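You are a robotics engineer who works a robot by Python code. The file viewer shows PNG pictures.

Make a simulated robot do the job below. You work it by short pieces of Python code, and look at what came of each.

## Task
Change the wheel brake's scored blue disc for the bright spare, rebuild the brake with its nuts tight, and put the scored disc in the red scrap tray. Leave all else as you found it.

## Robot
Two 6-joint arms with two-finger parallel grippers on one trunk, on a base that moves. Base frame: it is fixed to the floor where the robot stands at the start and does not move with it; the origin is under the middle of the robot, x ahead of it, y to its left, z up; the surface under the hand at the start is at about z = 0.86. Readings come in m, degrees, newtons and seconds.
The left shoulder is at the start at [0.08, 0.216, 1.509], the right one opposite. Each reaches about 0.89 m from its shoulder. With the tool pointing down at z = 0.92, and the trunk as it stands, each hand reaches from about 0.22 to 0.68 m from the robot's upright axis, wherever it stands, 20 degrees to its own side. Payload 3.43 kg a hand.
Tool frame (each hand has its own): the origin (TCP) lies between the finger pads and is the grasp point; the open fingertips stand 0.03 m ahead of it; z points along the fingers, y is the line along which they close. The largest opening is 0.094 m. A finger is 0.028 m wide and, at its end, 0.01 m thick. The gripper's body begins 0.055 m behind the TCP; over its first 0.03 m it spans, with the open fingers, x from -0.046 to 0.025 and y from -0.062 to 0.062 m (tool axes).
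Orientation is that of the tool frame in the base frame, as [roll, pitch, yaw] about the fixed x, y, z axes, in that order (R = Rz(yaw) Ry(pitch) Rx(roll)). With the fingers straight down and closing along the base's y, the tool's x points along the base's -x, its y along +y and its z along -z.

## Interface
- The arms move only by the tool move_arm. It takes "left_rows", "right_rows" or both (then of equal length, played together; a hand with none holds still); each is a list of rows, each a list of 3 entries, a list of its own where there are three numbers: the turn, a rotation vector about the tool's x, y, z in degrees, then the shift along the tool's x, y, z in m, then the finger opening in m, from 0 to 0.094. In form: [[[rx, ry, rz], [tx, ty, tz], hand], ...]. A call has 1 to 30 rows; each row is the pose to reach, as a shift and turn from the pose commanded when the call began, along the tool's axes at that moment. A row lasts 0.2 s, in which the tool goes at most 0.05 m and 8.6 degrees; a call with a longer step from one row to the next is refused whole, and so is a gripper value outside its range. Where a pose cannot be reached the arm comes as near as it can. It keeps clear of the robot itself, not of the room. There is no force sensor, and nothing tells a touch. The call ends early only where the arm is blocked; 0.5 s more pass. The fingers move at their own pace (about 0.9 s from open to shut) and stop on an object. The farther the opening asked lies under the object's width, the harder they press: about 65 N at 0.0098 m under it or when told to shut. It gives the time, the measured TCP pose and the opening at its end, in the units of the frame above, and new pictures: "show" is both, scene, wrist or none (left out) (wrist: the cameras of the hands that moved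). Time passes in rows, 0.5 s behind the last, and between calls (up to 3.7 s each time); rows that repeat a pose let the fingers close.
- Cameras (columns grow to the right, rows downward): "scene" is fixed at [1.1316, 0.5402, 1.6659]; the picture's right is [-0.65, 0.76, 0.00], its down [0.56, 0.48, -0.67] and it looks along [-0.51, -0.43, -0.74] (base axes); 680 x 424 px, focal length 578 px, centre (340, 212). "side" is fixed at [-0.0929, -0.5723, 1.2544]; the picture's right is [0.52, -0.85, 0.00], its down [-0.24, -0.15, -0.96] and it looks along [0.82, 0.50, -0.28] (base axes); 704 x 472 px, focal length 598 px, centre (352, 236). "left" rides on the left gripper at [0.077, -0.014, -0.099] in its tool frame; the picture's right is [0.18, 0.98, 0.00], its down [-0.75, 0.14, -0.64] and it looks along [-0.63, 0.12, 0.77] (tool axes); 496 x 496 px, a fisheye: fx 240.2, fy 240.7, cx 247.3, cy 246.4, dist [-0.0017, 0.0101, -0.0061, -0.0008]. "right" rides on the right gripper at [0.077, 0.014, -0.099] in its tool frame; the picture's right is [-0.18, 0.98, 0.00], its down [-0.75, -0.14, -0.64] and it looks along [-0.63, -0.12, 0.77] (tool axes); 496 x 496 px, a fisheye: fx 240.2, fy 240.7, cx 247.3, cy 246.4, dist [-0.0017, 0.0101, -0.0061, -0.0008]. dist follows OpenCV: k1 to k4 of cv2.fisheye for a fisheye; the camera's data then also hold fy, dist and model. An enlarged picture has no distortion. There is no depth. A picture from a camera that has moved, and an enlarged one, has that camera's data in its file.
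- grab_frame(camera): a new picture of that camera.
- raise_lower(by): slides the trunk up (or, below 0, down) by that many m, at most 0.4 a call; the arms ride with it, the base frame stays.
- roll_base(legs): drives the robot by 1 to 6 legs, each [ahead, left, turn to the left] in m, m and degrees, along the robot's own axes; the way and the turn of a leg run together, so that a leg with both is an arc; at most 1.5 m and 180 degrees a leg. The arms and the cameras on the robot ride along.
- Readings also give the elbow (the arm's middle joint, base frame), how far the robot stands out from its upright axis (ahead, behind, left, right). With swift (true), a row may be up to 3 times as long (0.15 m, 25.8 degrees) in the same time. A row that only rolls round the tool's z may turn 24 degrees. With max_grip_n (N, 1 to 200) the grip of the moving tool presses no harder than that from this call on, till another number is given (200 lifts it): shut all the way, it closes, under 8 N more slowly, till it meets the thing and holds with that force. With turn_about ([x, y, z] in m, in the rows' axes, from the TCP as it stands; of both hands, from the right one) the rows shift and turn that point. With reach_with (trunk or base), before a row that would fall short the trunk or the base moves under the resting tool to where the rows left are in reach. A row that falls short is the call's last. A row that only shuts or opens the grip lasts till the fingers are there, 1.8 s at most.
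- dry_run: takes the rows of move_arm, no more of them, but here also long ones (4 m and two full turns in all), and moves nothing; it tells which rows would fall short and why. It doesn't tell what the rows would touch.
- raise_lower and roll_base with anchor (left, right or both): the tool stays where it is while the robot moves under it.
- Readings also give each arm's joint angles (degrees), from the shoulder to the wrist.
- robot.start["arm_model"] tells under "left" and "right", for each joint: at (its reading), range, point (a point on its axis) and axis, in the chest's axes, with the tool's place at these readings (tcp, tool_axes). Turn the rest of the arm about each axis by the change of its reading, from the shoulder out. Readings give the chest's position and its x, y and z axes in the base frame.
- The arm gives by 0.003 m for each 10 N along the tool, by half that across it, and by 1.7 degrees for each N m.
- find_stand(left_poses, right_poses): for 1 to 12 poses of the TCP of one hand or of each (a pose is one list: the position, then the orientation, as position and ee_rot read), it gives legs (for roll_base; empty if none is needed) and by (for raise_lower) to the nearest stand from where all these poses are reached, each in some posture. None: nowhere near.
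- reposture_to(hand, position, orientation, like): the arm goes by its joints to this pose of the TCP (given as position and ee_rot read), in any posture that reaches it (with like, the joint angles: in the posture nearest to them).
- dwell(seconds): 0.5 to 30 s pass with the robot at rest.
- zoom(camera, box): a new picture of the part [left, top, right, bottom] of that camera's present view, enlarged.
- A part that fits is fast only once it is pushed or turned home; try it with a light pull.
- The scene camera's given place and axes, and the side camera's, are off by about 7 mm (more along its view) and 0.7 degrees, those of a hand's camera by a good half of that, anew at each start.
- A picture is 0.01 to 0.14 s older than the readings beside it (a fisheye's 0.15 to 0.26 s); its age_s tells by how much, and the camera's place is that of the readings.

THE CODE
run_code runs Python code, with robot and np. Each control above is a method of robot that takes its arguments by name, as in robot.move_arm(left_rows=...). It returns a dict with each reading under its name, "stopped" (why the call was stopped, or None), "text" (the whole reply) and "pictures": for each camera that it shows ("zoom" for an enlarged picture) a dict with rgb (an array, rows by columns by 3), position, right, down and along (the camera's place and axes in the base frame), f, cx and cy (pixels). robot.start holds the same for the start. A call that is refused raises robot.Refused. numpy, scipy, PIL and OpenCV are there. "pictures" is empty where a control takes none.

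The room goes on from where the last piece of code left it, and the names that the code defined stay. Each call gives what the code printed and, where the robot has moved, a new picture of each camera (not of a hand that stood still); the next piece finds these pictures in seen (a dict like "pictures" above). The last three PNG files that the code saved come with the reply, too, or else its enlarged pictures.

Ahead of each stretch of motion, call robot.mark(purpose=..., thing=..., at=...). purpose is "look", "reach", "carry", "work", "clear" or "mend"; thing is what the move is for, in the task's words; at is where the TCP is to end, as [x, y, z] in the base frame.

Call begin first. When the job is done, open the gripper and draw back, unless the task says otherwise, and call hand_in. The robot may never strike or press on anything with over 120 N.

Request:
begin()

```text
The code runs in /workdir/runs/start0.
time_s: 0.0
left_position: [0.4868, 0.3418, 0.9994]
left_ee_rot: [180.0, 0.0, 180.0]
left_grip_width: 0.0939
left_joint angles: [17.2, 11.5, 0.0, 93.1, 0.0, -104.6, -17.2]
left_elbow: [0.1852, 0.2472, 1.1627]
right_position: [0.63, -0.2092, 1.1359]
right_ee_rot: [180.0, 0.1, -180.0]
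right_grip_width: 0.094
right_joint angles: [-0.6, 36.5, 0.0, 78.8, 0.0, -115.2, 0.6]
right_elbow: [0.3258, -0.2142, 1.2382]
trunk travel left (down, up): [-0.84, 0.0]
robot x, y, heading: [0.0053, -0.0035, -0.1]
stands out: [0.675, 0.332, 0.404, 0.304]
chest position: [0.0005, 0.0001, 1.5082]
chest axes: [[1.0, 0.0, -0.0003], [0.0, 1.0, 0.0], [0.0003, 0.0, 1.0]]
at 0 s; pictures: scene, right, left, side
```

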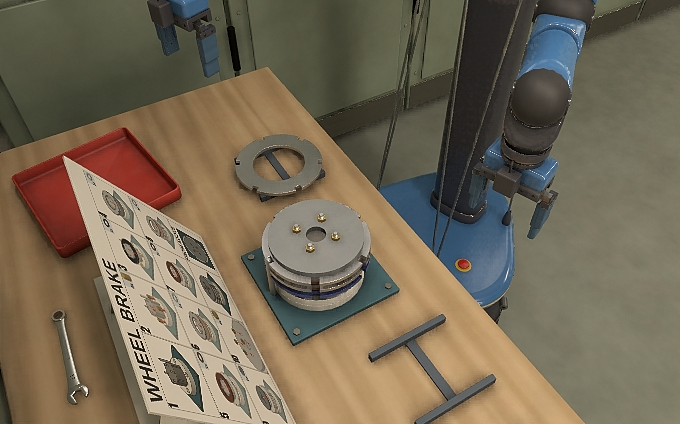

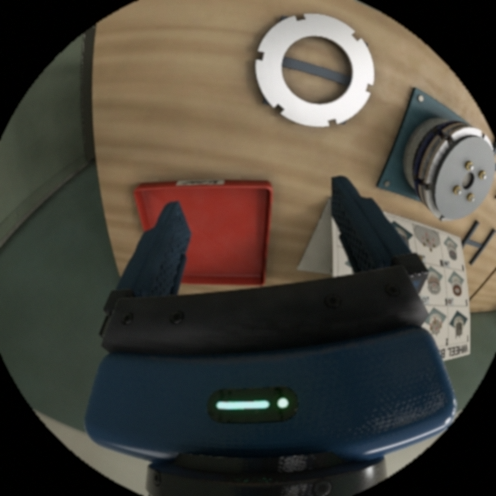

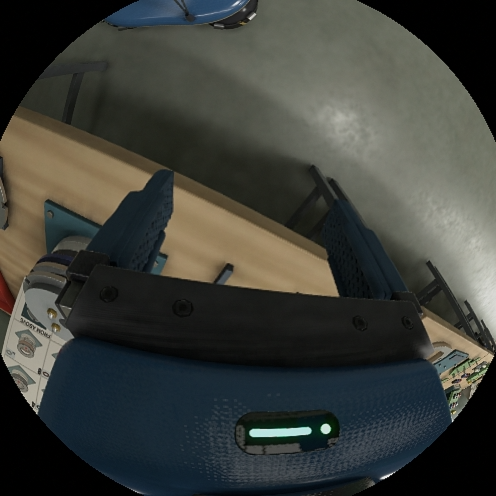

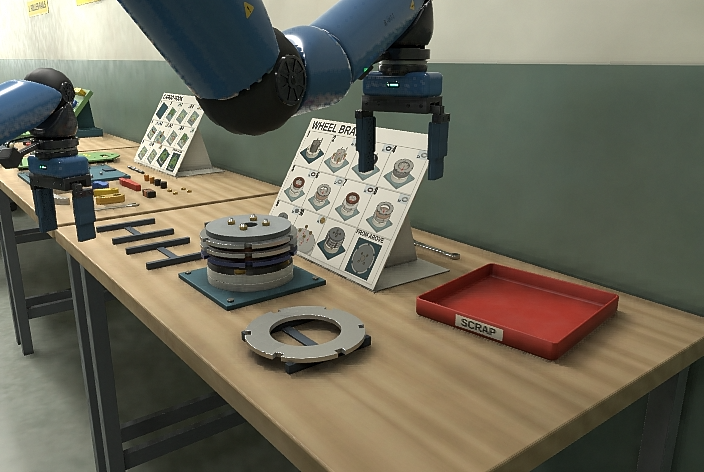

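```python
from PIL import Image
import cv2, json
print(robot.start.keys())
print(robot.start['arm_model'])
def zs(cam, box, name):
    r=robot.zoom(camera=cam, box=box)
    p=r['pictures']['zoom']
    Image.fromarray(p['rgb']).save(name)
    print(name,p['rgb'].shape,{k:v for k,v in p.items() if k!='rgb'})
    return p
z1=zs('scene',[235,180,405,350],'z1.png')
z2=zs('side',[170,195,330,315],'z2.png')
z3=zs('side',[260,110,440,300],'z3.png')
```

```text
dict_keys(['stopped', 'text', 'time_s', 'left_position', 'left_ee_rot', 'left_grip_width', 'left_joint angles', 'left_elbow', 'right_position', 'right_ee_rot', 'right_grip_width', 'right_joint angles', 'right_elbow', 'trunk travel left (down, up)', 'robot x, y, heading', 'stands out', 'chest position', 'chest axes', 'pictures', 'arm_model'])
{'left': {'at': [17.23, 11.47, 0.0, 93.13, 0.0, -104.6, -17.23], 'range': [[-107.0, 107.0], [-66.0, 124.0], [0.0, 0.0], [2.0, 147.0], [-164.0, 164.0], [-115.0, 115.0], [-172.0, 172.0]], 'point': [[0.0796, 0.2156, 0.1021], [0.0796, 0.2156, 0.0002], [0.1003, 0.222, -0.1063], [0.1832, 0.2477, -0.3476], [0.286, 0.2796, -0.3578], [0.4856, 0.3415, -0.3033], [0.4856, 0.3415, -0.3733]], 'axis': [[-0.0003, 0.0, 1.0], [0.2962, -0.9551, 0.0001], [0.0, 0.0, 0.0], [0.2962, -0.9551, 0.0001], [-0.9242, -0.2867, -0.2523], [0.2962, -0.9551, 0.0], [-0.0003, -0.0001, 1.0]], 'slides': [False, False, False, False, False, False, False], 'tcp': [0.4856, 0.3415, -0.5083], 'tool_axes': [[-1.0, 0.0, -0.0003], [0.0, 1.0, 0.0001], [0.0003, 0.0001, -1.0]]}, 'right': {'at': [-0.65, 36.5, 0.0, 78.78, 0.0, -115.16, 0.64], 'range': [[-107.0, 107.0], [-66.0, 124.0], [0.0, 0.0], [2.0, 147.0], [-164.0, 164.0], [-115.0, 115.0], [-172.0, 172.0]], 'point': [[0.0796, -0.2157, 0.1021], [0.0796, -0.2157, 0.0002], [0.1443, -0.2149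, -0.0872], [0.325, -0.2129, -0.2691], [0.4327, -0.2117, -0.2591], [0.6279, -0.2095, -0.1668], [0.628, -0.2095, -0.2368]], 'axis': [[0.0003, 0.0, -1.0], [0.0113, -0.9999, 0.0], [0.0, 0.0, 0.0], [0.0113, -0.9999, 0.0], [0.9041, 0.0102, 0.4272], [0.0112, -0.9999, 0.0], [0.0022, 0.0, -1.0]], 'slides': [False, False, False, False, False, False, False], 'tcp': [0.6283, -0.2095, -0.3718], 'tool_axes': [[-1.0, 0.0, -0.0022], [0.0, 1.0, 0.0], [0.0022, 0.0, -1.0]]}}
z1.png (424, 680, 3) {'position': array([1.1316, 0.5402, 1.6659]), 'right': array([-0.6468,  0.7627,  0.    ]), 'down': array([ 0.5648,  0.479 , -0.672 ]), 'along': array([-0.5125, -0.4346, -0.7406]), 'f': 1440.9, 'cx': 389.9, 'cy': 79.8, 'age_s': 0.047}
z2.png (472, 704, 3) {'position': array([-0.0929, -0.5723,  1.2544]), 'right': array([ 0.5225, -0.8526,  0.    ]), 'down': array([-0.2381, -0.1459, -0.9602]), 'along': array([ 0.8187,  0.5017, -0.2793]), 'f': 2351.2, 'cx': 753.2, 'cy': 161.3, 'age_s': 0.036}
z3.png (472, 704, 3) {'position': array([-0.0929, -0.5723,  1.2544]), 'right': array([ 0.5225, -0.8526,  0.    ]), 'down': array([-0.2381, -0.1459, -0.9602]), 'along': array([ 0.8187,  0.5017, -0.2793]), 'f': 1485.0, 'cx': 357.0, 'cy': 313.0, 'age_s': 0.036}
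at 0 s; pictures: z1.png, z2.png, z3.png
```

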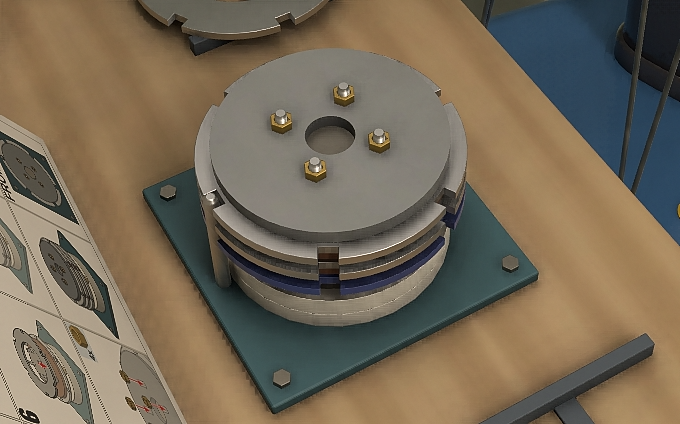

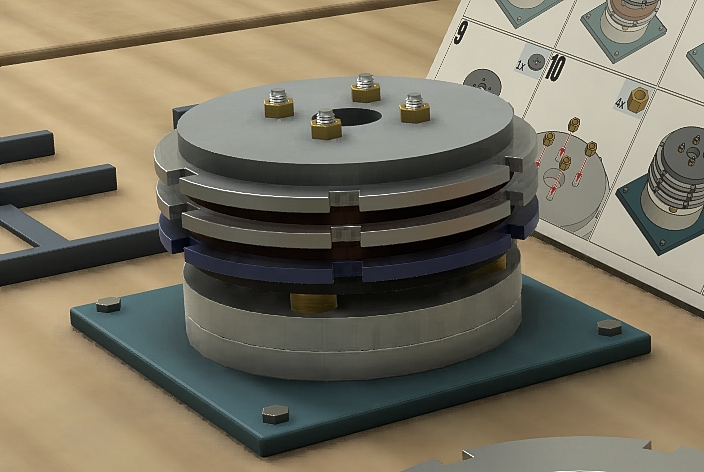

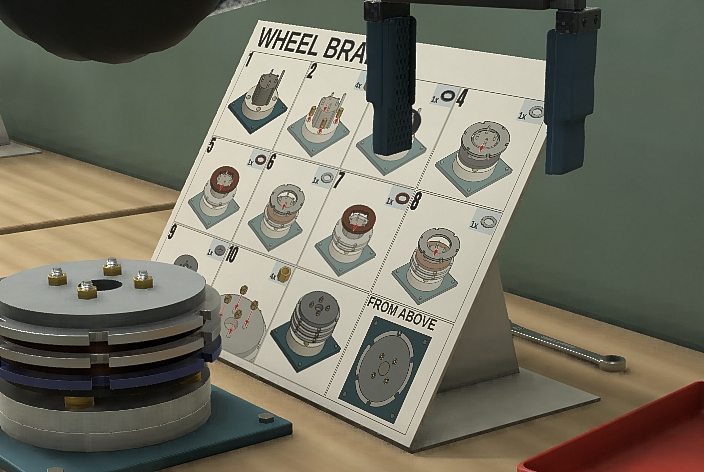

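```python
z=zs('scene',[80,170,220,300],'z1.png')
z=zs('scene',[130,290,300,424],'z2.png')
z=zs('side',[285,135,375,220],'z3.png')
```

```text
z1.png (424, 680, 3) {'position': array([1.1316, 0.5402, 1.6659]), 'right': array([-0.6468,  0.7627,  0.    ]), 'down': array([ 0.5648,  0.479 , -0.672 ]), 'along': array([-0.5125, -0.4346, -0.7406]), 'f': 1884.2, 'cx': 959.7, 'cy': 137.0, 'age_s': 0.047}
z2.png (424, 680, 3) {'position': array([1.1316, 0.5402, 1.6659]), 'right': array([-0.6468,  0.7627,  0.    ]), 'down': array([ 0.5648,  0.479 , -0.672 ]), 'along': array([-0.5125, -0.4346, -0.7406]), 'f': 1828.0, 'cx': 735.5, 'cy': -246.8, 'age_s': 0.047}
z3.png (472, 704, 3) {'position': array([-0.0929, -0.5723,  1.2544]), 'right': array([ 0.5225, -0.8526,  0.    ]), 'down': array([-0.2381, -0.1459, -0.9602]), 'along': array([ 0.8187,  0.5017, -0.2793]), 'f': 3319.3, 'cx': 474.2, 'cy': 560.8, 'age_s': 0.036}
at 0 s; pictures: z1.png, z2.png, z3.png
```

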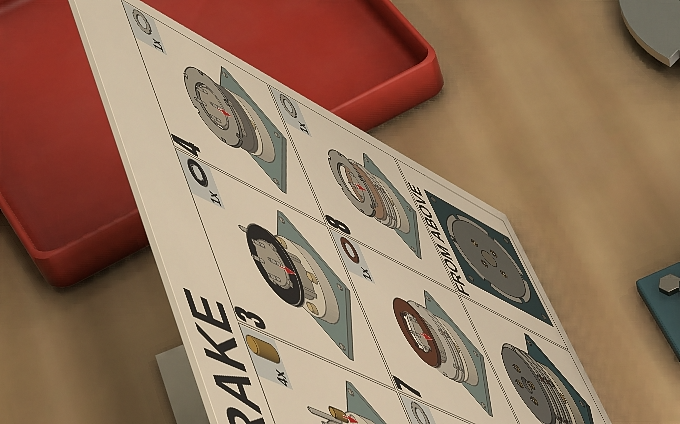

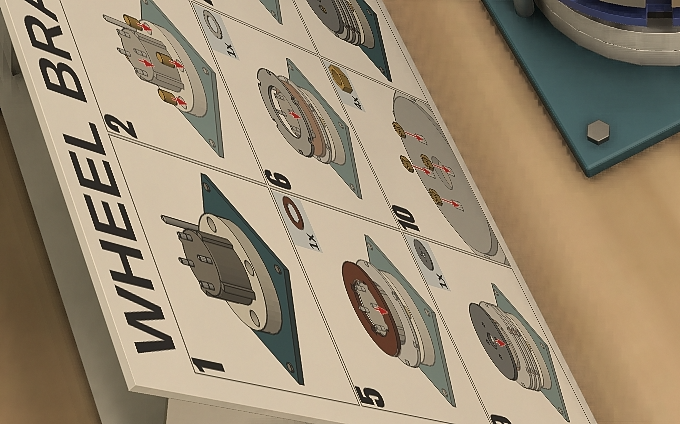

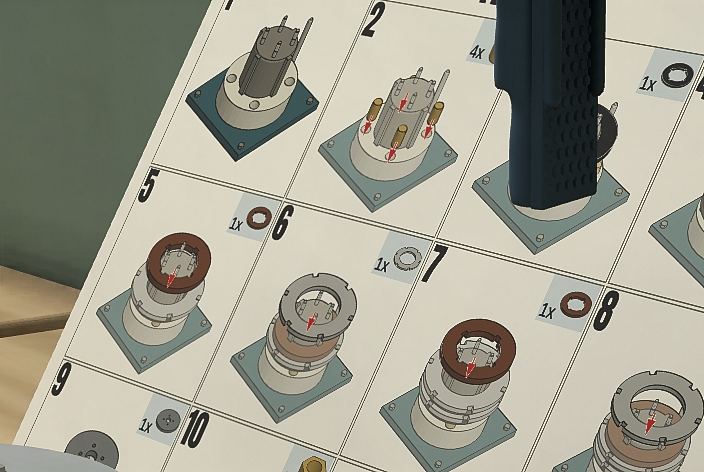

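```python
def zq(cam, box):
    r=robot.zoom(camera=cam, box=box)
    return r['pictures']['zoom']
def proj(p, X):
    X=np.atleast_2d(np.array(X,float))-np.array(p['position'])
    x=X@np.array(p['right']); y=X@np.array(p['down']); z=X@np.array(p['along'])
    if 'dist' in p and p.get('model','')!='' and np.any(p['dist']):
        r=np.hypot(x,y); th=np.arctan2(r,z); k=p['dist']
        td=th*(1+k[0]*th**2+k[1]*th**4+k[2]*th**6+k[3]*th**8)
        s=td/np.maximum(r,1e-12)
        return np.c_[p['cx']+p['f']*s*x,p['cy']+p.get('fy',p['f'])*s*y]
    return np.c_[p['cx']+p['f']*x/z,p['cy']+p['f']*y/z]
def ray(p,u,v):
    x=(u-p['cx'])/p['f']; y=(v-p['cy'])/p.get('fy',p['f'])
    if 'dist' in p and np.any(p['dist']):
        td=np.hypot(x,y); th=td; k=p['dist']
        for i in range(10):
            th=td/(1+k[0]*th**2+k[1]*th**4+k[2]*th**6+k[3]*th**8)
        s=np.sin(th)/max(td,1e-12)
        d=np.array([x*s,y*s,np.cos(th)])
    else:
        d=np.array([x,y,1.]); d/=np.linalg.norm(d)
    return d[0]*np.array(p['right'])+d[1]*np.array(p['down'])+d[2]*np.array(p['along'])
def onz(p,u,v,z):
    d=ray(p,u,v); o=np.array(p['position']); return o+d*(z-o[2])/d[2]
def tri(*obs):
    A=np.zeros((3,3)); b=np.zeros(3)
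    for p,u,v in obs:
        d=ray(p,u,v); M=np.eye(3)-np.outer(d,d); A+=M; b+=M@np.array(p['position'])
    X=np.linalg.solve(A,b)
    res=[np.linalg.norm(np.cross(X-np.array(p['position']),ray(p,u,v))) for p,u,v in obs]
    return X,res
S=robot.start['pictures']
for k in S: print(k,{a:b for a,b in S[k].items() if a!='rgb'})
z=zs('side',[270,195,350,265],'z1.png')
z=zs('side',[330,195,410,295],'z2.png')
z=zs('side',[350,135,430,215],'z3.png')
```

```text
scene {'position': array([1.1316, 0.5402, 1.6659]), 'right': array([-0.6468,  0.7627,  0.    ]), 'down': array([ 0.5648,  0.479 , -0.672 ]), 'along': array([-0.5125, -0.4346, -0.7406]), 'f': 577.7, 'cx': 340.0, 'cy': 212.0, 'age_s': 0.047}
right {'position': array([ 0.5506, -0.1946,  1.236 ]), 'right': array([1.835e-01, 9.830e-01, 6.000e-04]), 'down': array([ 0.7525, -0.1409,  0.6433]), 'along': array([ 0.6324, -0.1176, -0.7656]), 'f': 240.2, 'cx': 247.3, 'cy': 246.4, 'fy': 240.7, 'dist': array([-0.0017,  0.0101, -0.0061, -0.0008]), 'model': 'fisheye', 'age_s': 0.182}
left {'position': array([0.4109, 0.3281, 1.099 ]), 'right': array([-1.836e-01,  9.830e-01,  6.000e-04]), 'down': array([0.7533, 0.1404, 0.6426]), 'along': array([ 0.6315,  0.1184, -0.7663]), 'f': 240.2, 'cx': 247.3, 'cy': 246.4, 'fy': 240.7, 'dist': array([-0.0017,  0.0101, -0.0061, -0.0008]), 'model': 'fisheye', 'age_s': 0.198}
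side {'position': array([-0.0929, -0.5723,  1.2544]), 'right': array([ 0.5225, -0.8526,  0.    ]), 'down': array([-0.2381, -0.1459, -0.9602]), 'along': array([ 0.8187,  0.5017, -0.2793]), 'f': 597.8, 'cx': 352.0, 'cy': 236.0, 'age_s': 0.036}
z1.png (472, 704, 3) {'position': array([-0.0929, -0.5723,  1.2544]), 'right': array([ 0.5225, -0.8526,  0.    ]), 'down': array([-0.2381, -0.1459, -0.9602]), 'along': array([ 0.8187,  0.5017, -0.2793]), 'f': 4030.6, 'cx': 635.2, 'cy': 276.5, 'age_s': 0.036}
z2.png (472, 704, 3) {'position': array([-0.0929, -0.5723,  1.2544]), 'right': array([ 0.5225, -0.8526,  0.    ]), 'down': array([-0.2381, -0.1459, -0.9602]), 'along': array([ 0.8187,  0.5017, -0.2793]), 'f': 2821.4, 'cx': 267.0, 'cy': 193.5, 'age_s': 0.036}
z3.png (472, 704, 3) {'position': array([-0.0929, -0.5723,  1.2544]), 'right': array([ 0.5225, -0.8526,  0.    ]), 'down': array([-0.2381, -0.1459, -0.9602]), 'along': array([ 0.8187,  0.5017, -0.2793]), 'f': 3526.8, 'cx': 127.8, 'cy': 595.9, 'age_s': 0.036}
at 0 s; pictures: z1.png, z2.png, z3.png
```

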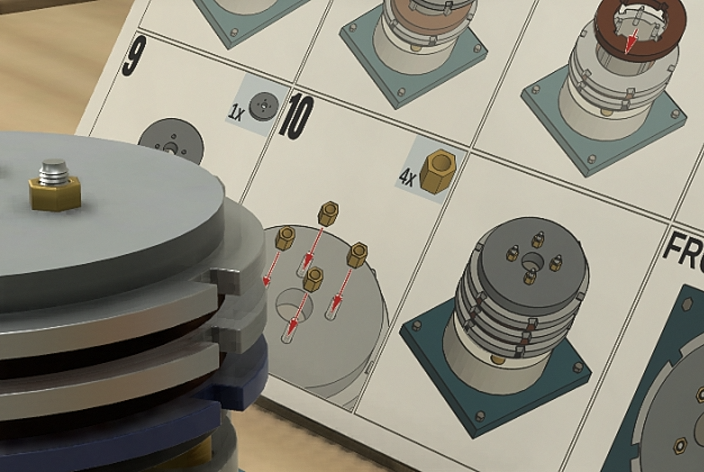

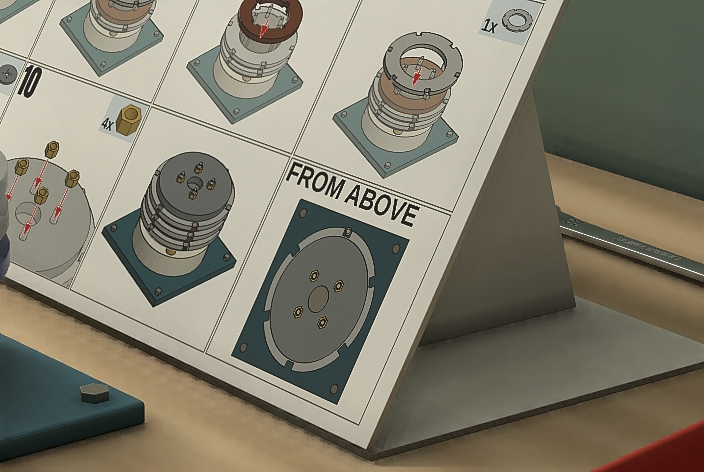

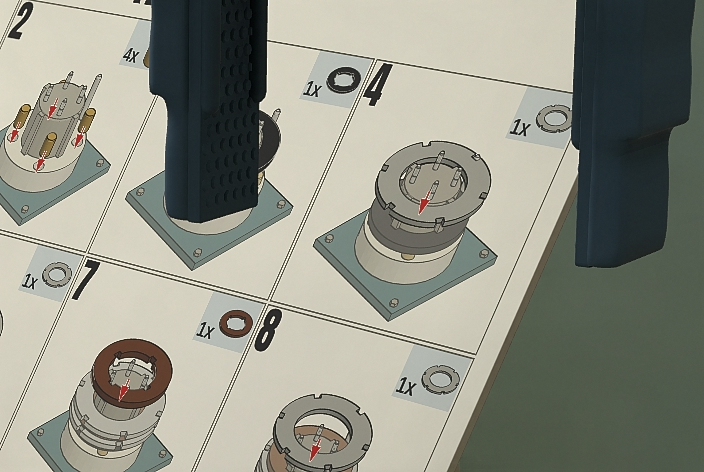

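```python
z=zs('side',[85,205,215,285],'z1.png')
z=zs('right',[385,100,496,230],'z2.png')
z=zs('right',[245,0,385,140],'z3.png')
```

```text
z1.png (472, 704, 3) {'position': array([-0.0929, -0.5723,  1.2544]), 'right': array([ 0.5225, -0.8526,  0.    ]), 'down': array([-0.2381, -0.1459, -0.9602]), 'along': array([ 0.8187,  0.5017, -0.2793]), 'f': 3237.1, 'cx': 1445.9, 'cy': 187.3, 'age_s': 0.036}
z2.png (496, 496, 3) {'position': array([ 0.5506, -0.1946,  1.236 ]), 'right': array([1.835e-01, 9.830e-01, 6.000e-04]), 'down': array([ 0.7525, -0.1409,  0.6433]), 'along': array([ 0.6324, -0.1176, -0.7656]), 'f': 239.9, 'cx': -18.7, 'cy': 514.3, 'age_s': 0.182}
z3.png (496, 496, 3) {'position': array([ 0.5506, -0.1946,  1.236 ]), 'right': array([1.835e-01, 9.830e-01, 6.000e-04]), 'down': array([ 0.7525, -0.1409,  0.6433]), 'along': array([ 0.6324, -0.1176, -0.7656]), 'f': 229.7, 'cx': 3.3, 'cy': 492.3, 'age_s': 0.182}
at 0 s; pictures: z1.png, z2.png, z3.png
```

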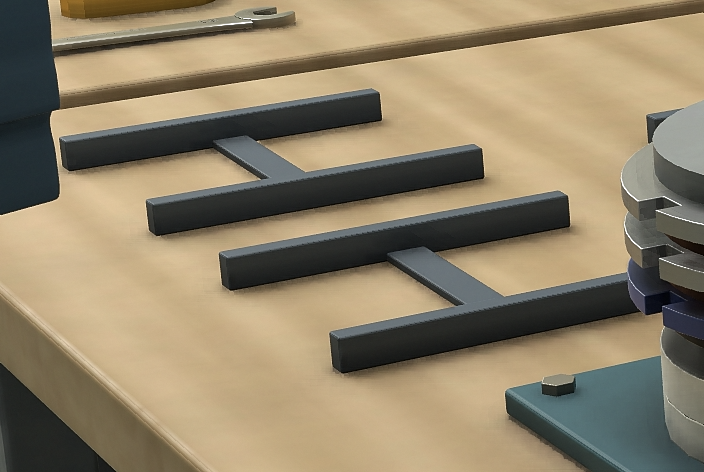

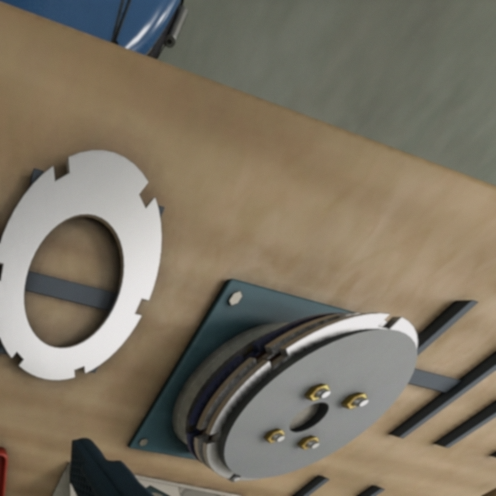

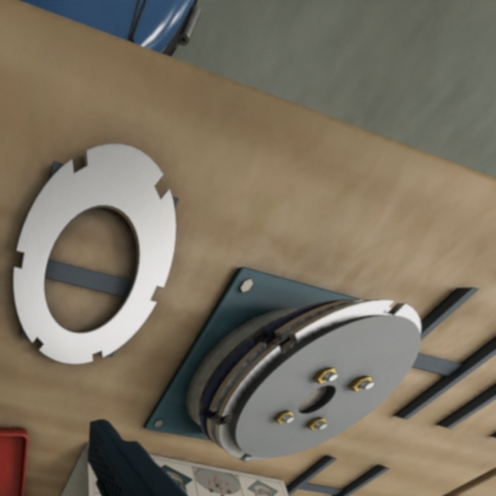

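```python
def ortho(p, x0,x1,y0,y1,z,res=0.001):
    # image: up=+x, left=+y
    xs=np.arange(x1,x0,-res); ys=np.arange(y1,y0,-res)
    Y,X=np.meshgrid(ys,xs)
    P=np.c_[X.ravel(),Y.ravel(),np.full(X.size,z)]
    uv=proj(p,P).astype(np.float32)
    front=((P-np.array(p['position']))@np.array(p['along']))>(-0.05 if 'dist' in p else 0)
    uv[~front]=-10
    im=cv2.remap(p['rgb'],uv[:,0].reshape(X.shape),uv[:,1].reshape(X.shape),cv2.INTER_CUBIC)
    return im
def grid(im,x0,x1,y0,y1,res,step=0.1,col=(255,255,0)):
    im=im.copy()
    for x in np.arange(np.ceil(x0/step-1e-9)*step,x1+1e-9,step):
        v=int(round((x1-x)/res)); cv2.line(im,(0,v),(im.shape[1],v),col,1); cv2.putText(im,'%.3f'%x,(2,v-2),0,0.4,col,1)
    for y in np.arange(np.ceil(y0/step-1e-9)*step,y1+1e-9,step):
        u=int(round((y1-y)/res)); cv2.line(im,(u,0),(u,im.shape[0]),col,1); cv2.putText(im,'%.3f'%y,(u+2,12),0,0.4,col,1)
    return im
# stud tops in scene z1 and side z2
for k in ['scene','side','right']:
    im=ortho(S[k],0.25,1.15,-0.55,0.65,0.86,0.00125)
    Image.fromarray(grid(im,0.25,1.15,-0.55,0.65,0.00125)).save('o_%s.png'%k)
# bolts on base plate
for a,b in [((168,191),(609,326)),((510,262),(107,302)),]:
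    print(tri((z1,)+a,(z2,)+b))
for a,b in [((281,113),(414,97)),((344,86),(325,113)),((379,133),(278,92)),((315,162),(365,77))]:
    print(tri((z1,)+a,(z2,)+b))
```

```text
(array([0.7600143 , 0.02660362, 0.87185801]), [np.float64(0.002868560842569213), np.float64(0.0028685734219375592)])
(array([0.65419942, 0.24476694, 0.87434599]), [np.float64(0.0035189511916670787), np.float64(0.0035188838420109167)])
(array([0.72126745, 0.1063962 , 0.98053907]), [np.float64(0.0030258594312904037), np.float64(0.0030256824466576774)])
(array([0.67804592, 0.12156781, 0.98049485]), [np.float64(0.003424998993864483), np.float64(0.0034248135784312643)])
(array([0.69366201, 0.16417601, 0.98087202]), [np.float64(0.0032296291542146067), np.float64(0.0032294159412123214)])
(array([0.73692729, 0.14930626, 0.98087265]), [np.float64(0.002839589614122324), np.float64(0.002839383709336407)])
at 0 s; pictures: o_scene.png, o_side.png, o_right.png
```

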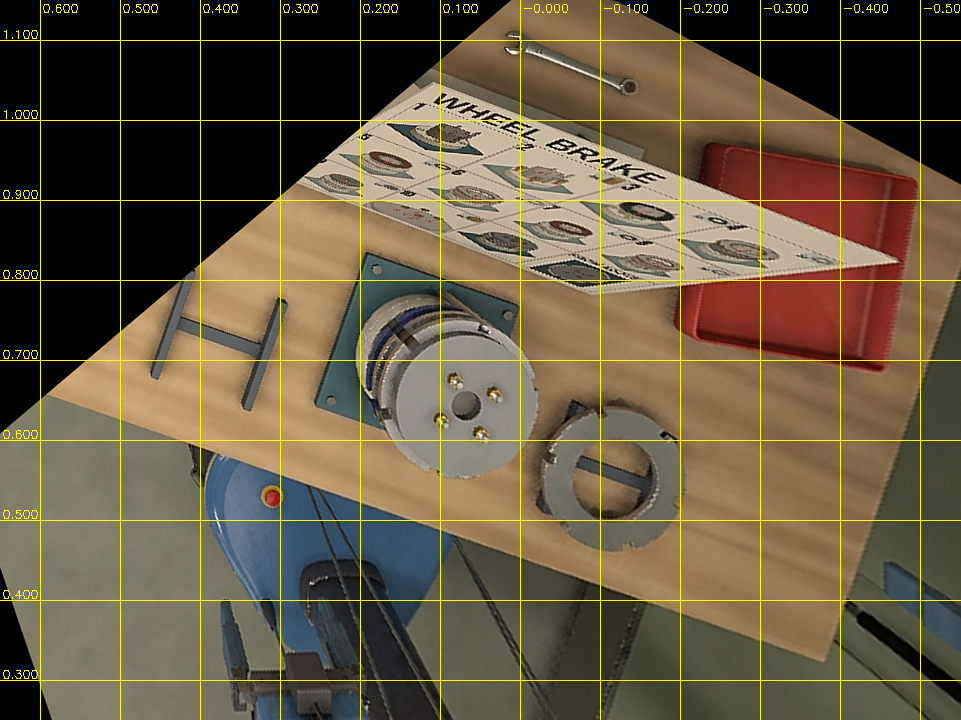

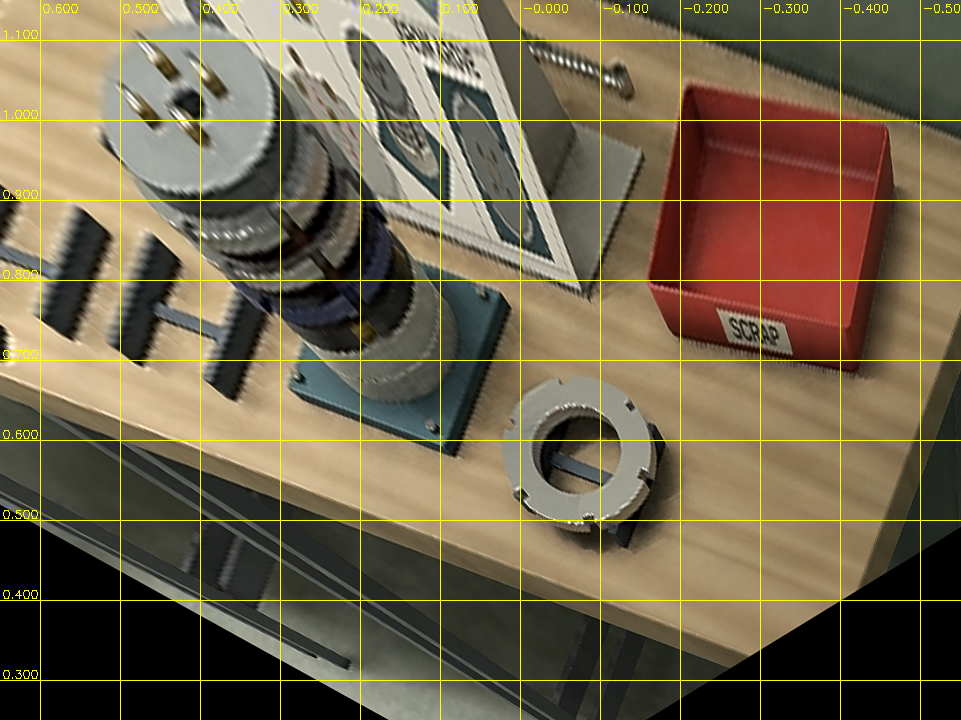

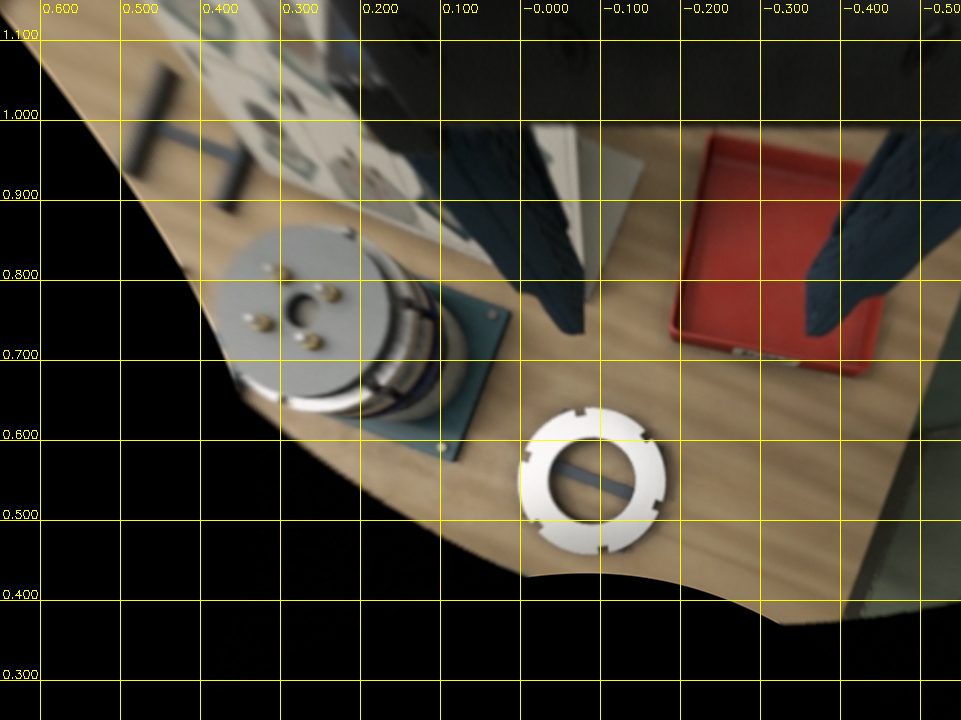

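```python
def up(p,box,s,name):
    im=p['rgb'][box[1]:box[3],box[0]:box[2]]
    im=cv2.resize(im,None,fx=s,fy=s,interpolation=cv2.INTER_LANCZOS4)
    Image.fromarray(im).save(name)
def rot90(name):
    Image.open(name).rotate(-90,expand=True).save(name)
p=zq('scene',[130,325,243,396]); up(p,[0,0,680,424],1.8,'z1.png'); rot90('z1.png')
p=zq('scene',[120,280,233,351]); up(p,[0,0,680,424],1.8,'z2.png'); rot90('z2.png')
p=zq('side',[275,135,392,214]); up(p,[0,0,704,472],1.8,'z3.png')
```

```text
at 0 s; pictures: z1.png, z2.png, z3.png
```

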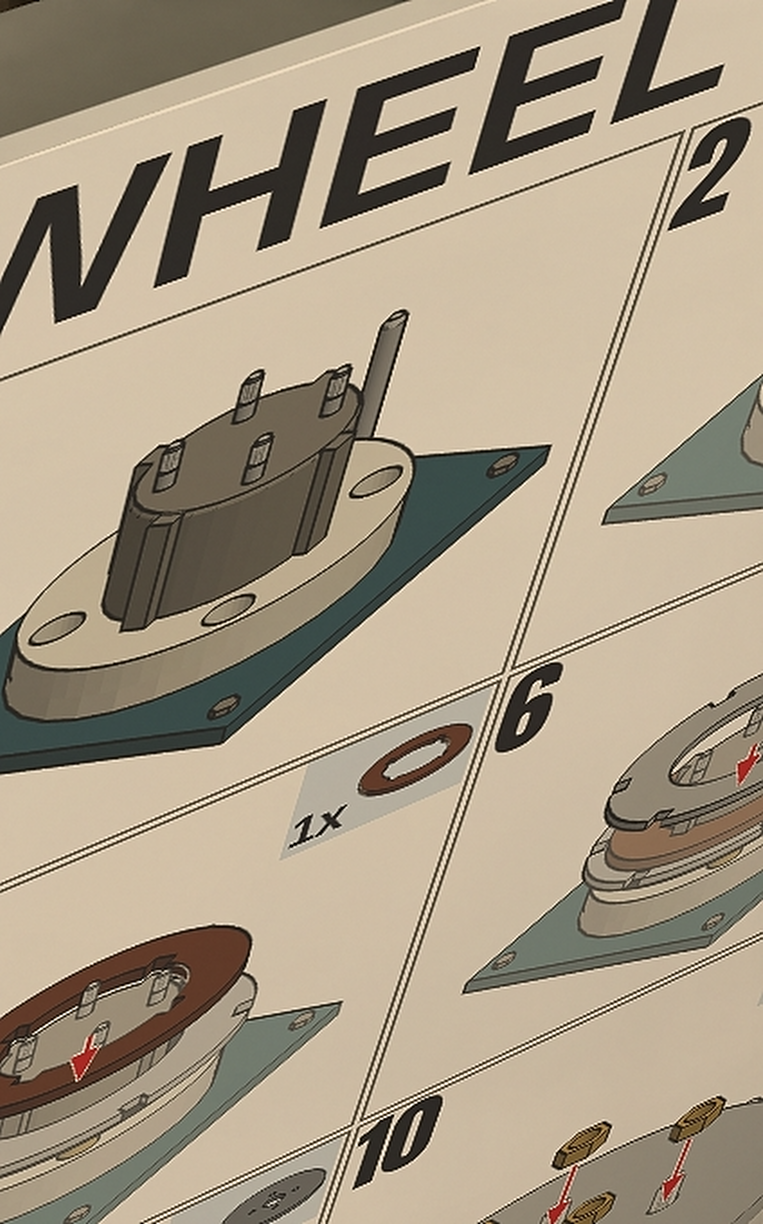

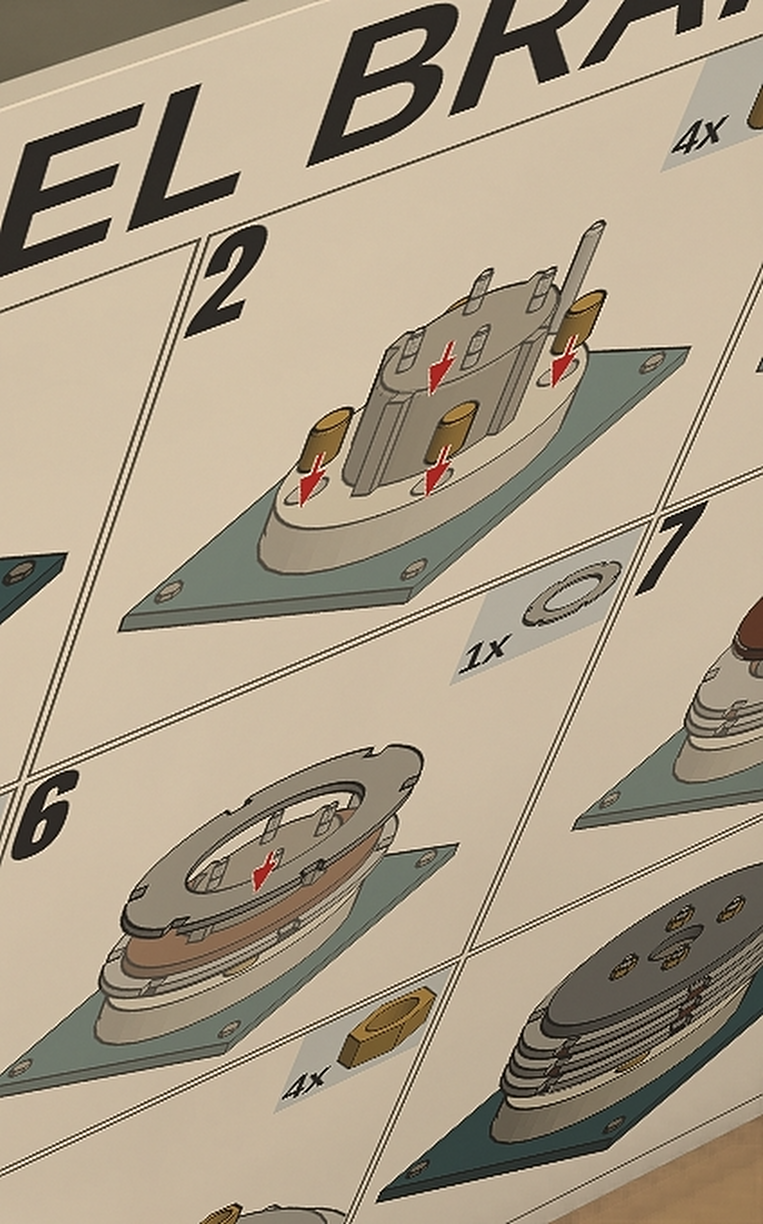

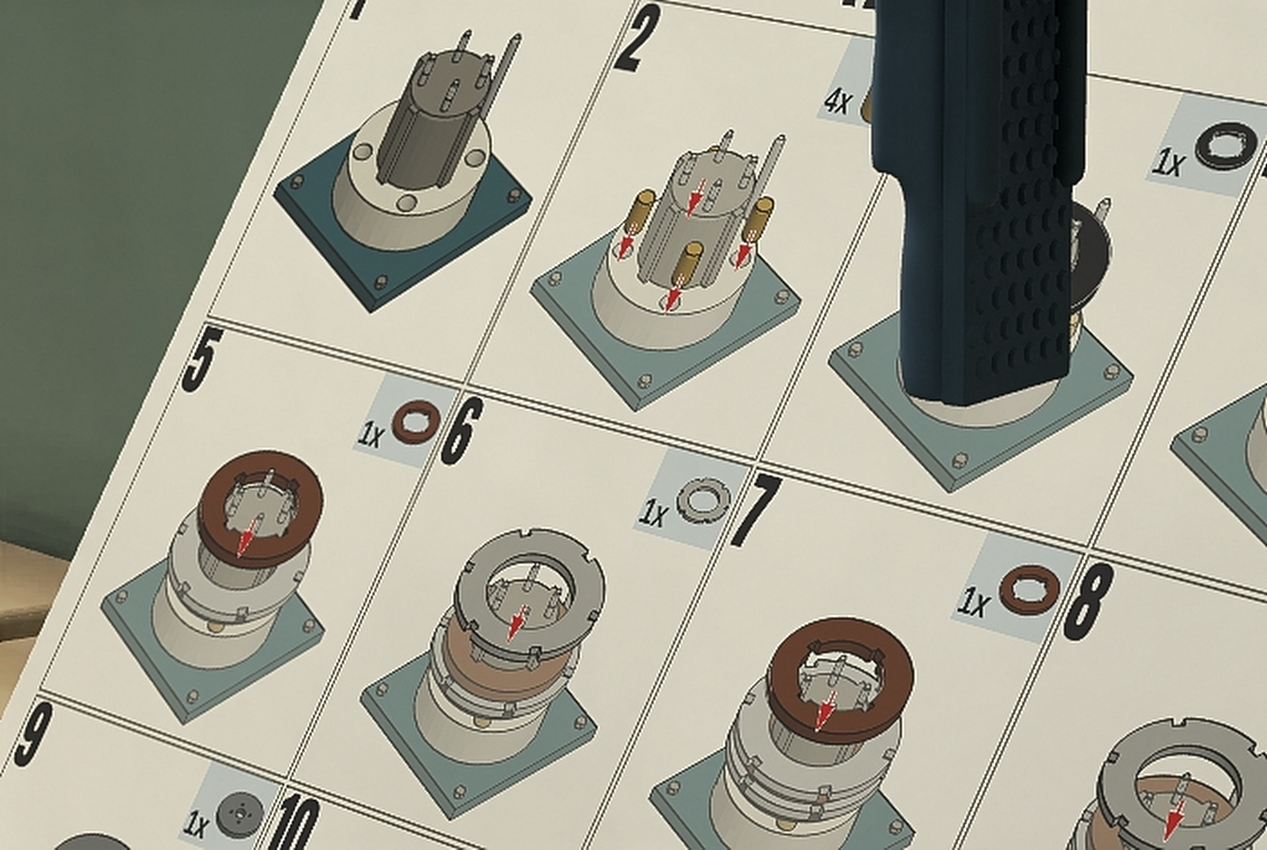

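```python
from scipy.spatial.transform import Rotation as Rot
from scipy.optimize import least_squares
fa=zq('side',[335,100,465,187]); fb=zq('side',[5,165,125,245]); fc=zq('scene',[460,165,580,245]); fd=zq('scene',[130,5,250,85])
Image.fromarray(np.vstack([fa['rgb'],fb['rgb']])).save('z1.png')
Image.fromarray(np.vstack([fc['rgb'],fd['rgb']])).save('z2.png')
p=zq('right',[440,200,496,320])
Image.fromarray(p['rgb']).save('z3.png')
print({k:v for k,v in p.items() if k!='rgb'})
for z in [0.1,0.2,0.3]:
    print([onz(S['left'],u,v,z).round(3) for u,v in [(110,25),(170,28),(210,24),(245,10)]])
```

```text
{'position': array([ 0.5506, -0.1946,  1.236 ]), 'right': array([1.835e-01, 9.830e-01, 6.000e-04]), 'down': array([ 0.7525, -0.1409,  0.6433]), 'along': array([ 0.6324, -0.1176, -0.7656]), 'f': 584.1, 'cx': -577.0, 'cy': 187.1, 'age_s': 0.182}
[array([ 0.194, -0.275,  0.1  ]), array([ 0.229, -0.003,  0.1  ]), array([0.205, 0.15 , 0.1  ]), array([0.127, 0.267, 0.1  ])]
[array([ 0.215, -0.214,  0.2  ]), array([0.247, 0.03 , 0.2  ]), array([0.226, 0.168, 0.2  ]), array([0.155, 0.273, 0.2  ])]
[array([ 0.237, -0.154,  0.3  ]), array([0.266, 0.063, 0.3  ]), array([0.246, 0.185, 0.3  ]), array([0.184, 0.279, 0.3  ])]
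at 0 s; pictures: z1.png, z2.png, z3.png
```

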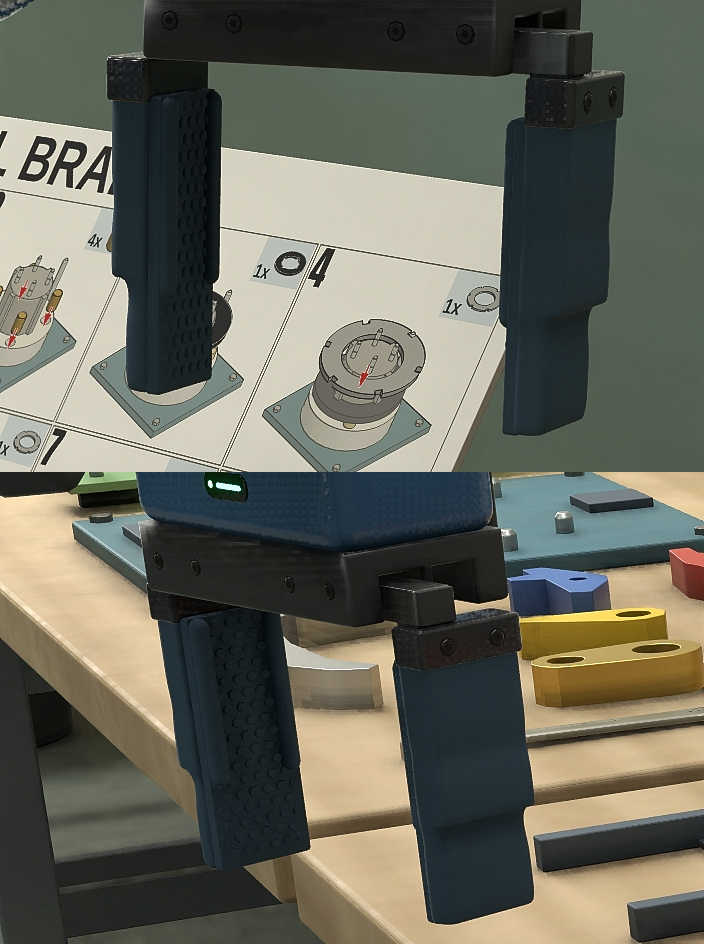

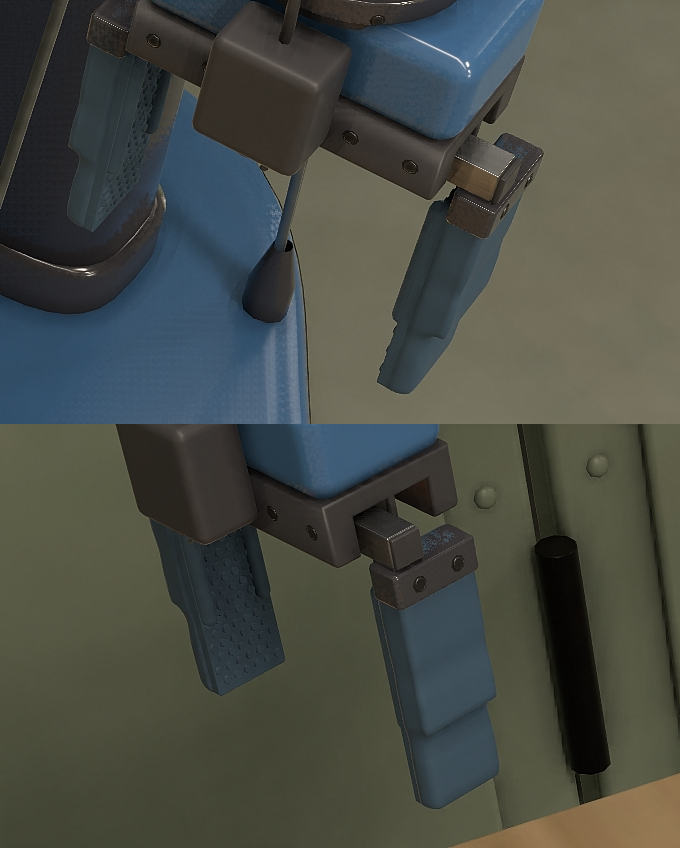

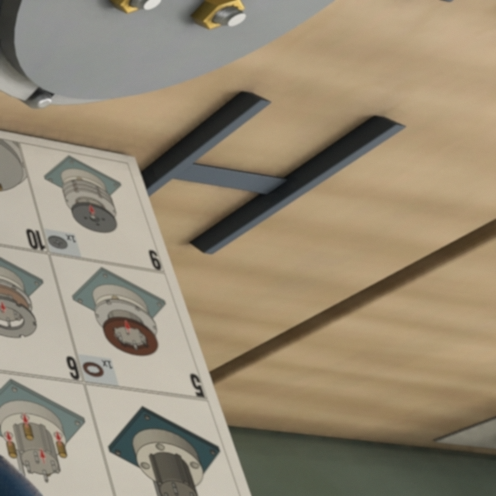

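```python
AM=robot.start['arm_model']
def fk(hand,q):
    m=AM[hand]; R=np.eye(3); t=np.zeros(3)
    for i in range(7):
        a=np.array(m['axis'][i],float)
        if not a.any(): continue
        a/=np.linalg.norm(a)
        Ri=Rot.from_rotvec(a*np.radians(q[i]-m['at'][i])).as_matrix(); pt=np.array(m['point'][i])
        t=t+R@(pt-Ri@pt); R=R@Ri
    return R@np.array(m['tcp'])+t, R@np.array(m['tool_axes']).T
def ik(hand,p,R,q0):
    idx=[0,1,3,4,5,6]
    def f(x):
        q=np.zeros(7); q[idx]=x
        pp,RR=fk(hand,q)
        return np.r_[(pp-p)*10,Rot.from_matrix(RR.T@R).as_rotvec()]
    r=least_squares(f,np.array(q0,float)[idx]); q=np.zeros(7); q[idx]=r.x
    return q,np.abs(r.fun).max()
def Rdown(xdir):
    a=np.radians(xdir); x=np.array([np.cos(a),np.sin(a),0]); z=np.array([0,0,-1.]); return np.c_[x,np.cross(z,x),z]
zr=zq('side',[85,205,215,285]); zsr=zq('scene',[355,305,505,424]); zsp=zq('scene',[222,125,337,210]); zsp2=zq('side',[235,295,380,385])
Image.fromarray(zsr['rgb']).save('z1.png');Image.fromarray(zsp['rgb']).save('z2.png');Image.fromarray(zsp2['rgb']).save('z3.png')
print('rack bottoms', [onz(zr,u,v,0.86).round(3) for u,v in [(68,171),(382,120),(155,235),(484,177),(228,290),(570,225),(339,373)]])
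```

```text
rack bottoms [array([0.766, 0.671, 0.86 ]), array([0.899, 0.621, 0.86 ]), array([0.723, 0.556, 0.86 ]), array([0.855, 0.506, 0.86 ]), array([0.69 , 0.469, 0.86 ]), array([0.823, 0.42 , 0.86 ]), array([0.646, 0.353, 0.86 ])]
at 0 s; pictures: z1.png, z2.png, z3.png
```

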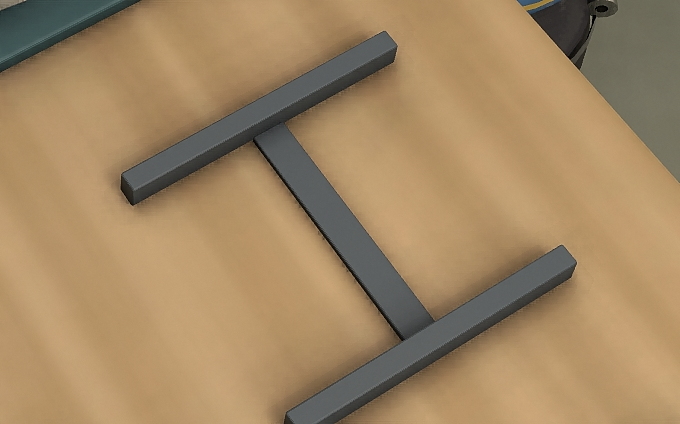

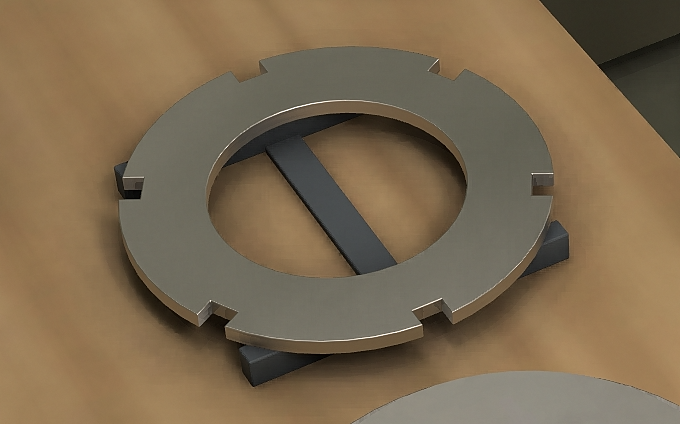

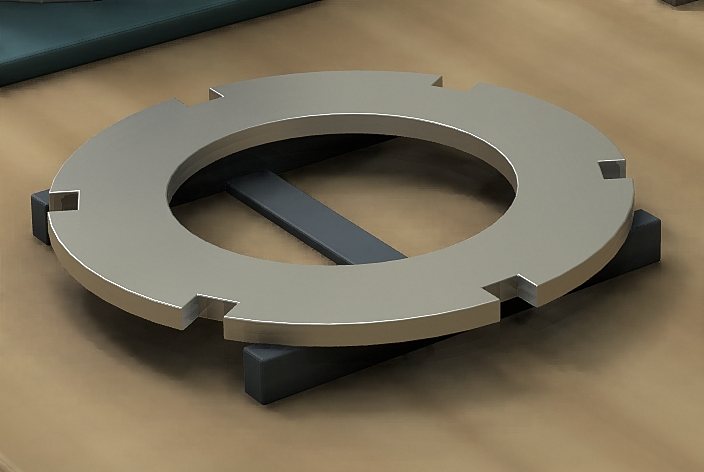

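```python
def corr(p,c):
    # c: 3 shift (base), 3 rotvec (base)
    q=dict(p); R=Rot.from_rotvec(c[3:6]).as_matrix()
    q['position']=np.array(p['position'])+c[:3]
    for k in ('right','down','along'): q[k]=R@np.array(p[k])
    return q
sc_sp=[(123,177),(119,199),(198,315),(225,326),(422,324),(452,311),(553,195),(553,173),(465,68),(435,58),(259,61),(232,72)]
si_sp=[(633,178),(625,160),(480,82),(440,76),(212,88),(175,98),(50,190),(48,211),(182,308),(223,317),(500,299),(538,286)]
Lp=np.array([0.4862,0.3416,0.9997]); Rp=np.array([0.6293,-0.2093,1.1361])
def tipc(P,sx,sy): return P+np.array([sx*0.0135,sy*0.047,-0.03])
fix=[('side',fa,(211,387),tipc(Rp,1,1)),('side',fa,(160,394),tipc(Rp,-1,1)),('side',fa,(504,433),tipc(Rp,-1,-1)),
     ('side',fb,(310,377),tipc(Lp,1,1)),('side',fb,(222,397),tipc(Lp,-1,1)),
     ('scene',fd,(220,271),tipc(Rp,1,-1)),('scene',fd,(284,237),tipc(Rp,-1,-1)),('scene',fc,(88,232),tipc(Lp,1,-1)),('scene',fc,(378,380),tipc(Lp,1,1))]
studs_sc=[(281,113),(315,162),(379,133),(344,86)]; studs_si=[(414,97),(365,77),(278,92),(325,113)]
def pol(c,r,a,z): return np.array([c[0]+r*np.cos(a),c[1]+r*np.sin(a),z])
def resid(x,verbose=False):
    C={'scene':x[0:6],'side':x[6:12]}; out=[]
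    def add(cam,p,uv,X,s=0.0005):
        q=corr(p,C[cam]); d=np.linalg.norm(X-q['position']); out.extend((proj(q,X)[0]-uv)/p['f']*d/s)
    for cam,p,uv,X in fix: add(cam,p,uv,X,0.0015)
    sx,sy,sz,sr,sa,sw=x[12:18]
    for i in range(12):
        X=pol((sx,sy),sr,sa+np.radians(60*(i//2))+(sw if i%2 else -sw),sz)
        add('scene',zsp,sc_sp[i],X); add('side',zsp2,si_sp[i],X)
    bx,by,ba,rs,zs_,rb,zb=x[18:25]
    for i in range(4):
        X=pol((bx,by),rs,ba+np.radians(-45+90*i),zs_); add('scene',z1,studs_sc[i],X); add('side',z2,studs_si[i],X)
    for i,a,b in [(0,(168,191),(609,326)),(1,(281,377),None),(2,(510,262),(107,302)),(3,None,(275,411))]:
        X=pol((bx,by),rb,ba+np.radians(-45+90*i),zb)
        if a: add('scene',z1,a,X)
        if b: add('side',z2,b,X)
    for c in C.values(): out.extend(c[:3]/0.006); out.extend(c[3:]/np.radians(0.6))
    return np.array(out)
x0=np.r_[np.zeros(12),0.56,-0.1,0.882,0.087,np.radians(-50),0.08, 0.707,0.135,np.radians(-20),0.032,0.98,0.12,0.873]
r=least_squares(resid,x0); X=r.x
print(X[:12].round(4)); print('spare',X[12:16].round(4),np.degrees(X[16:18])); print('brake',X[18:25].round(4),np.degrees(X[20]))
print(r.fun.round(1))
CAM={'scene':X[0:6].copy(),'side':X[6:12].copy()}
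```

```text
[-0.0016 -0.004  -0.0037 -0.009  -0.0008 -0.0165  0.0043  0.0005 -0.0002
 -0.0063 -0.0015  0.0004]
spare [ 0.5525 -0.1027  0.8808  0.0865] [-50.23428189   4.39480952]
brake [ 0.7018  0.1297 -0.3551  0.0321  0.98    0.1211  0.8735] -20.34517805234584
[ 0.9 -1.2  0.7  0.3 -0.3  0.2  0.  -0.1  0.5  0.2  0.6  0.4  0.6  0.1
  1.4 -0.  -1.  -0.2 -0.2  0.1 -0.3  0.2 -0.   0.6  0.2 -0.1 -0.7 -0.8
 -0.8  0.2  0.3 -0.   0.9  0.  -0.4 -0.  -1.3 -0.1  0.1  0.3 -0.5 -0.
 -0.7  0.2  0.   1.1 -0.4 -0.2  0.5  0.2 -0.   0.5 -0.1 -0.4  2.6  0.5
  1.1 -0.5  0.2 -0.5 -0.3  0.  -1.4 -0.8 -0.2 -0.4 -0.5  0.8  0.1 -0.1
 -0.3 -0.4  0.   0.2  0.1 -0.2 -0.4 -0.1 -0.5  0.5  0.1 -0.4  0.1 -0.4
  0.2 -0.   0.7 -0.3  0.5  0.1  0.5 -0.2 -0.4  0.5 -0.3 -0.7 -0.6 -0.9
 -0.1 -1.6  0.7  0.1 -0.  -0.6 -0.1  0. ]
at 0 s; pictures: none, as the robot has not moved
```

```python
B=X[18:20].copy(); BA=X[20]
U=np.array([np.cos(BA),np.sin(BA),0]); V=np.array([-np.sin(BA),np.cos(BA),0]); Z=np.array([0,0,1.])
def W(u,v,z): return np.array([B[0],B[1],0])+u*U+v*V+z*Z
def toB(P):
    d=np.array(P)-np.array([B[0],B[1],0]); return np.array([d@U,d@V,d[2]])
def cz(cam,box):
    return corr(zq(cam,box),CAM[cam])
def circ(c,r,z,n=180):
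    a=np.linspace(0,2*np.pi,n+1); return np.c_[c[0]+r*np.cos(a),c[1]+r*np.sin(a),np.full(n+1,z)]
def over(p,curves,name,s=2,crop=None,dots=True):
    im=cv2.resize(p['rgb'],None,fx=s,fy=s,interpolation=cv2.INTER_CUBIC)
    cols=[(255,0,0),(0,255,0),(0,255,255),(255,255,0),(255,0,255),(255,128,0)]
    for i,c in enumerate(curves):
        uv=(proj(p,c)+0.5)*s-0.5
        if dots:
            for a in uv:
                if np.all(np.abs(a)<1e4): cv2.circle(im,(int(round(a[0]*16)),int(round(a[1]*16))),14,cols[i%6],-1,cv2.LINE_AA,4)
        else: cv2.polylines(im,[np.round(uv*16).astype(np.int32)],False,cols[i%6],1,cv2.LINE_AA,4)
    if crop: im=im[crop[1]*s:crop[3]*s,crop[0]*s:crop[2]*s]
    if name: Image.fromarray(im).save(name)
    return im
pa=cz('side',[190,208,308,287]); pb=cz('scene',[255,195,380,315])
cur=[circ(B,0.076,0.966),circ(B,0.076,0.956),circ(B,0.0865,0.954),circ(B,0.0865,0.938),circ(B,0.0865,0.922),circ(B,0.016,0.966,40)]
over(pa,cur,'z1.png'); over(pb,cur,'z2.png',crop=[80,0,600,424]);
```

```text
at 0 s; pictures: z1.png, z2.png
```

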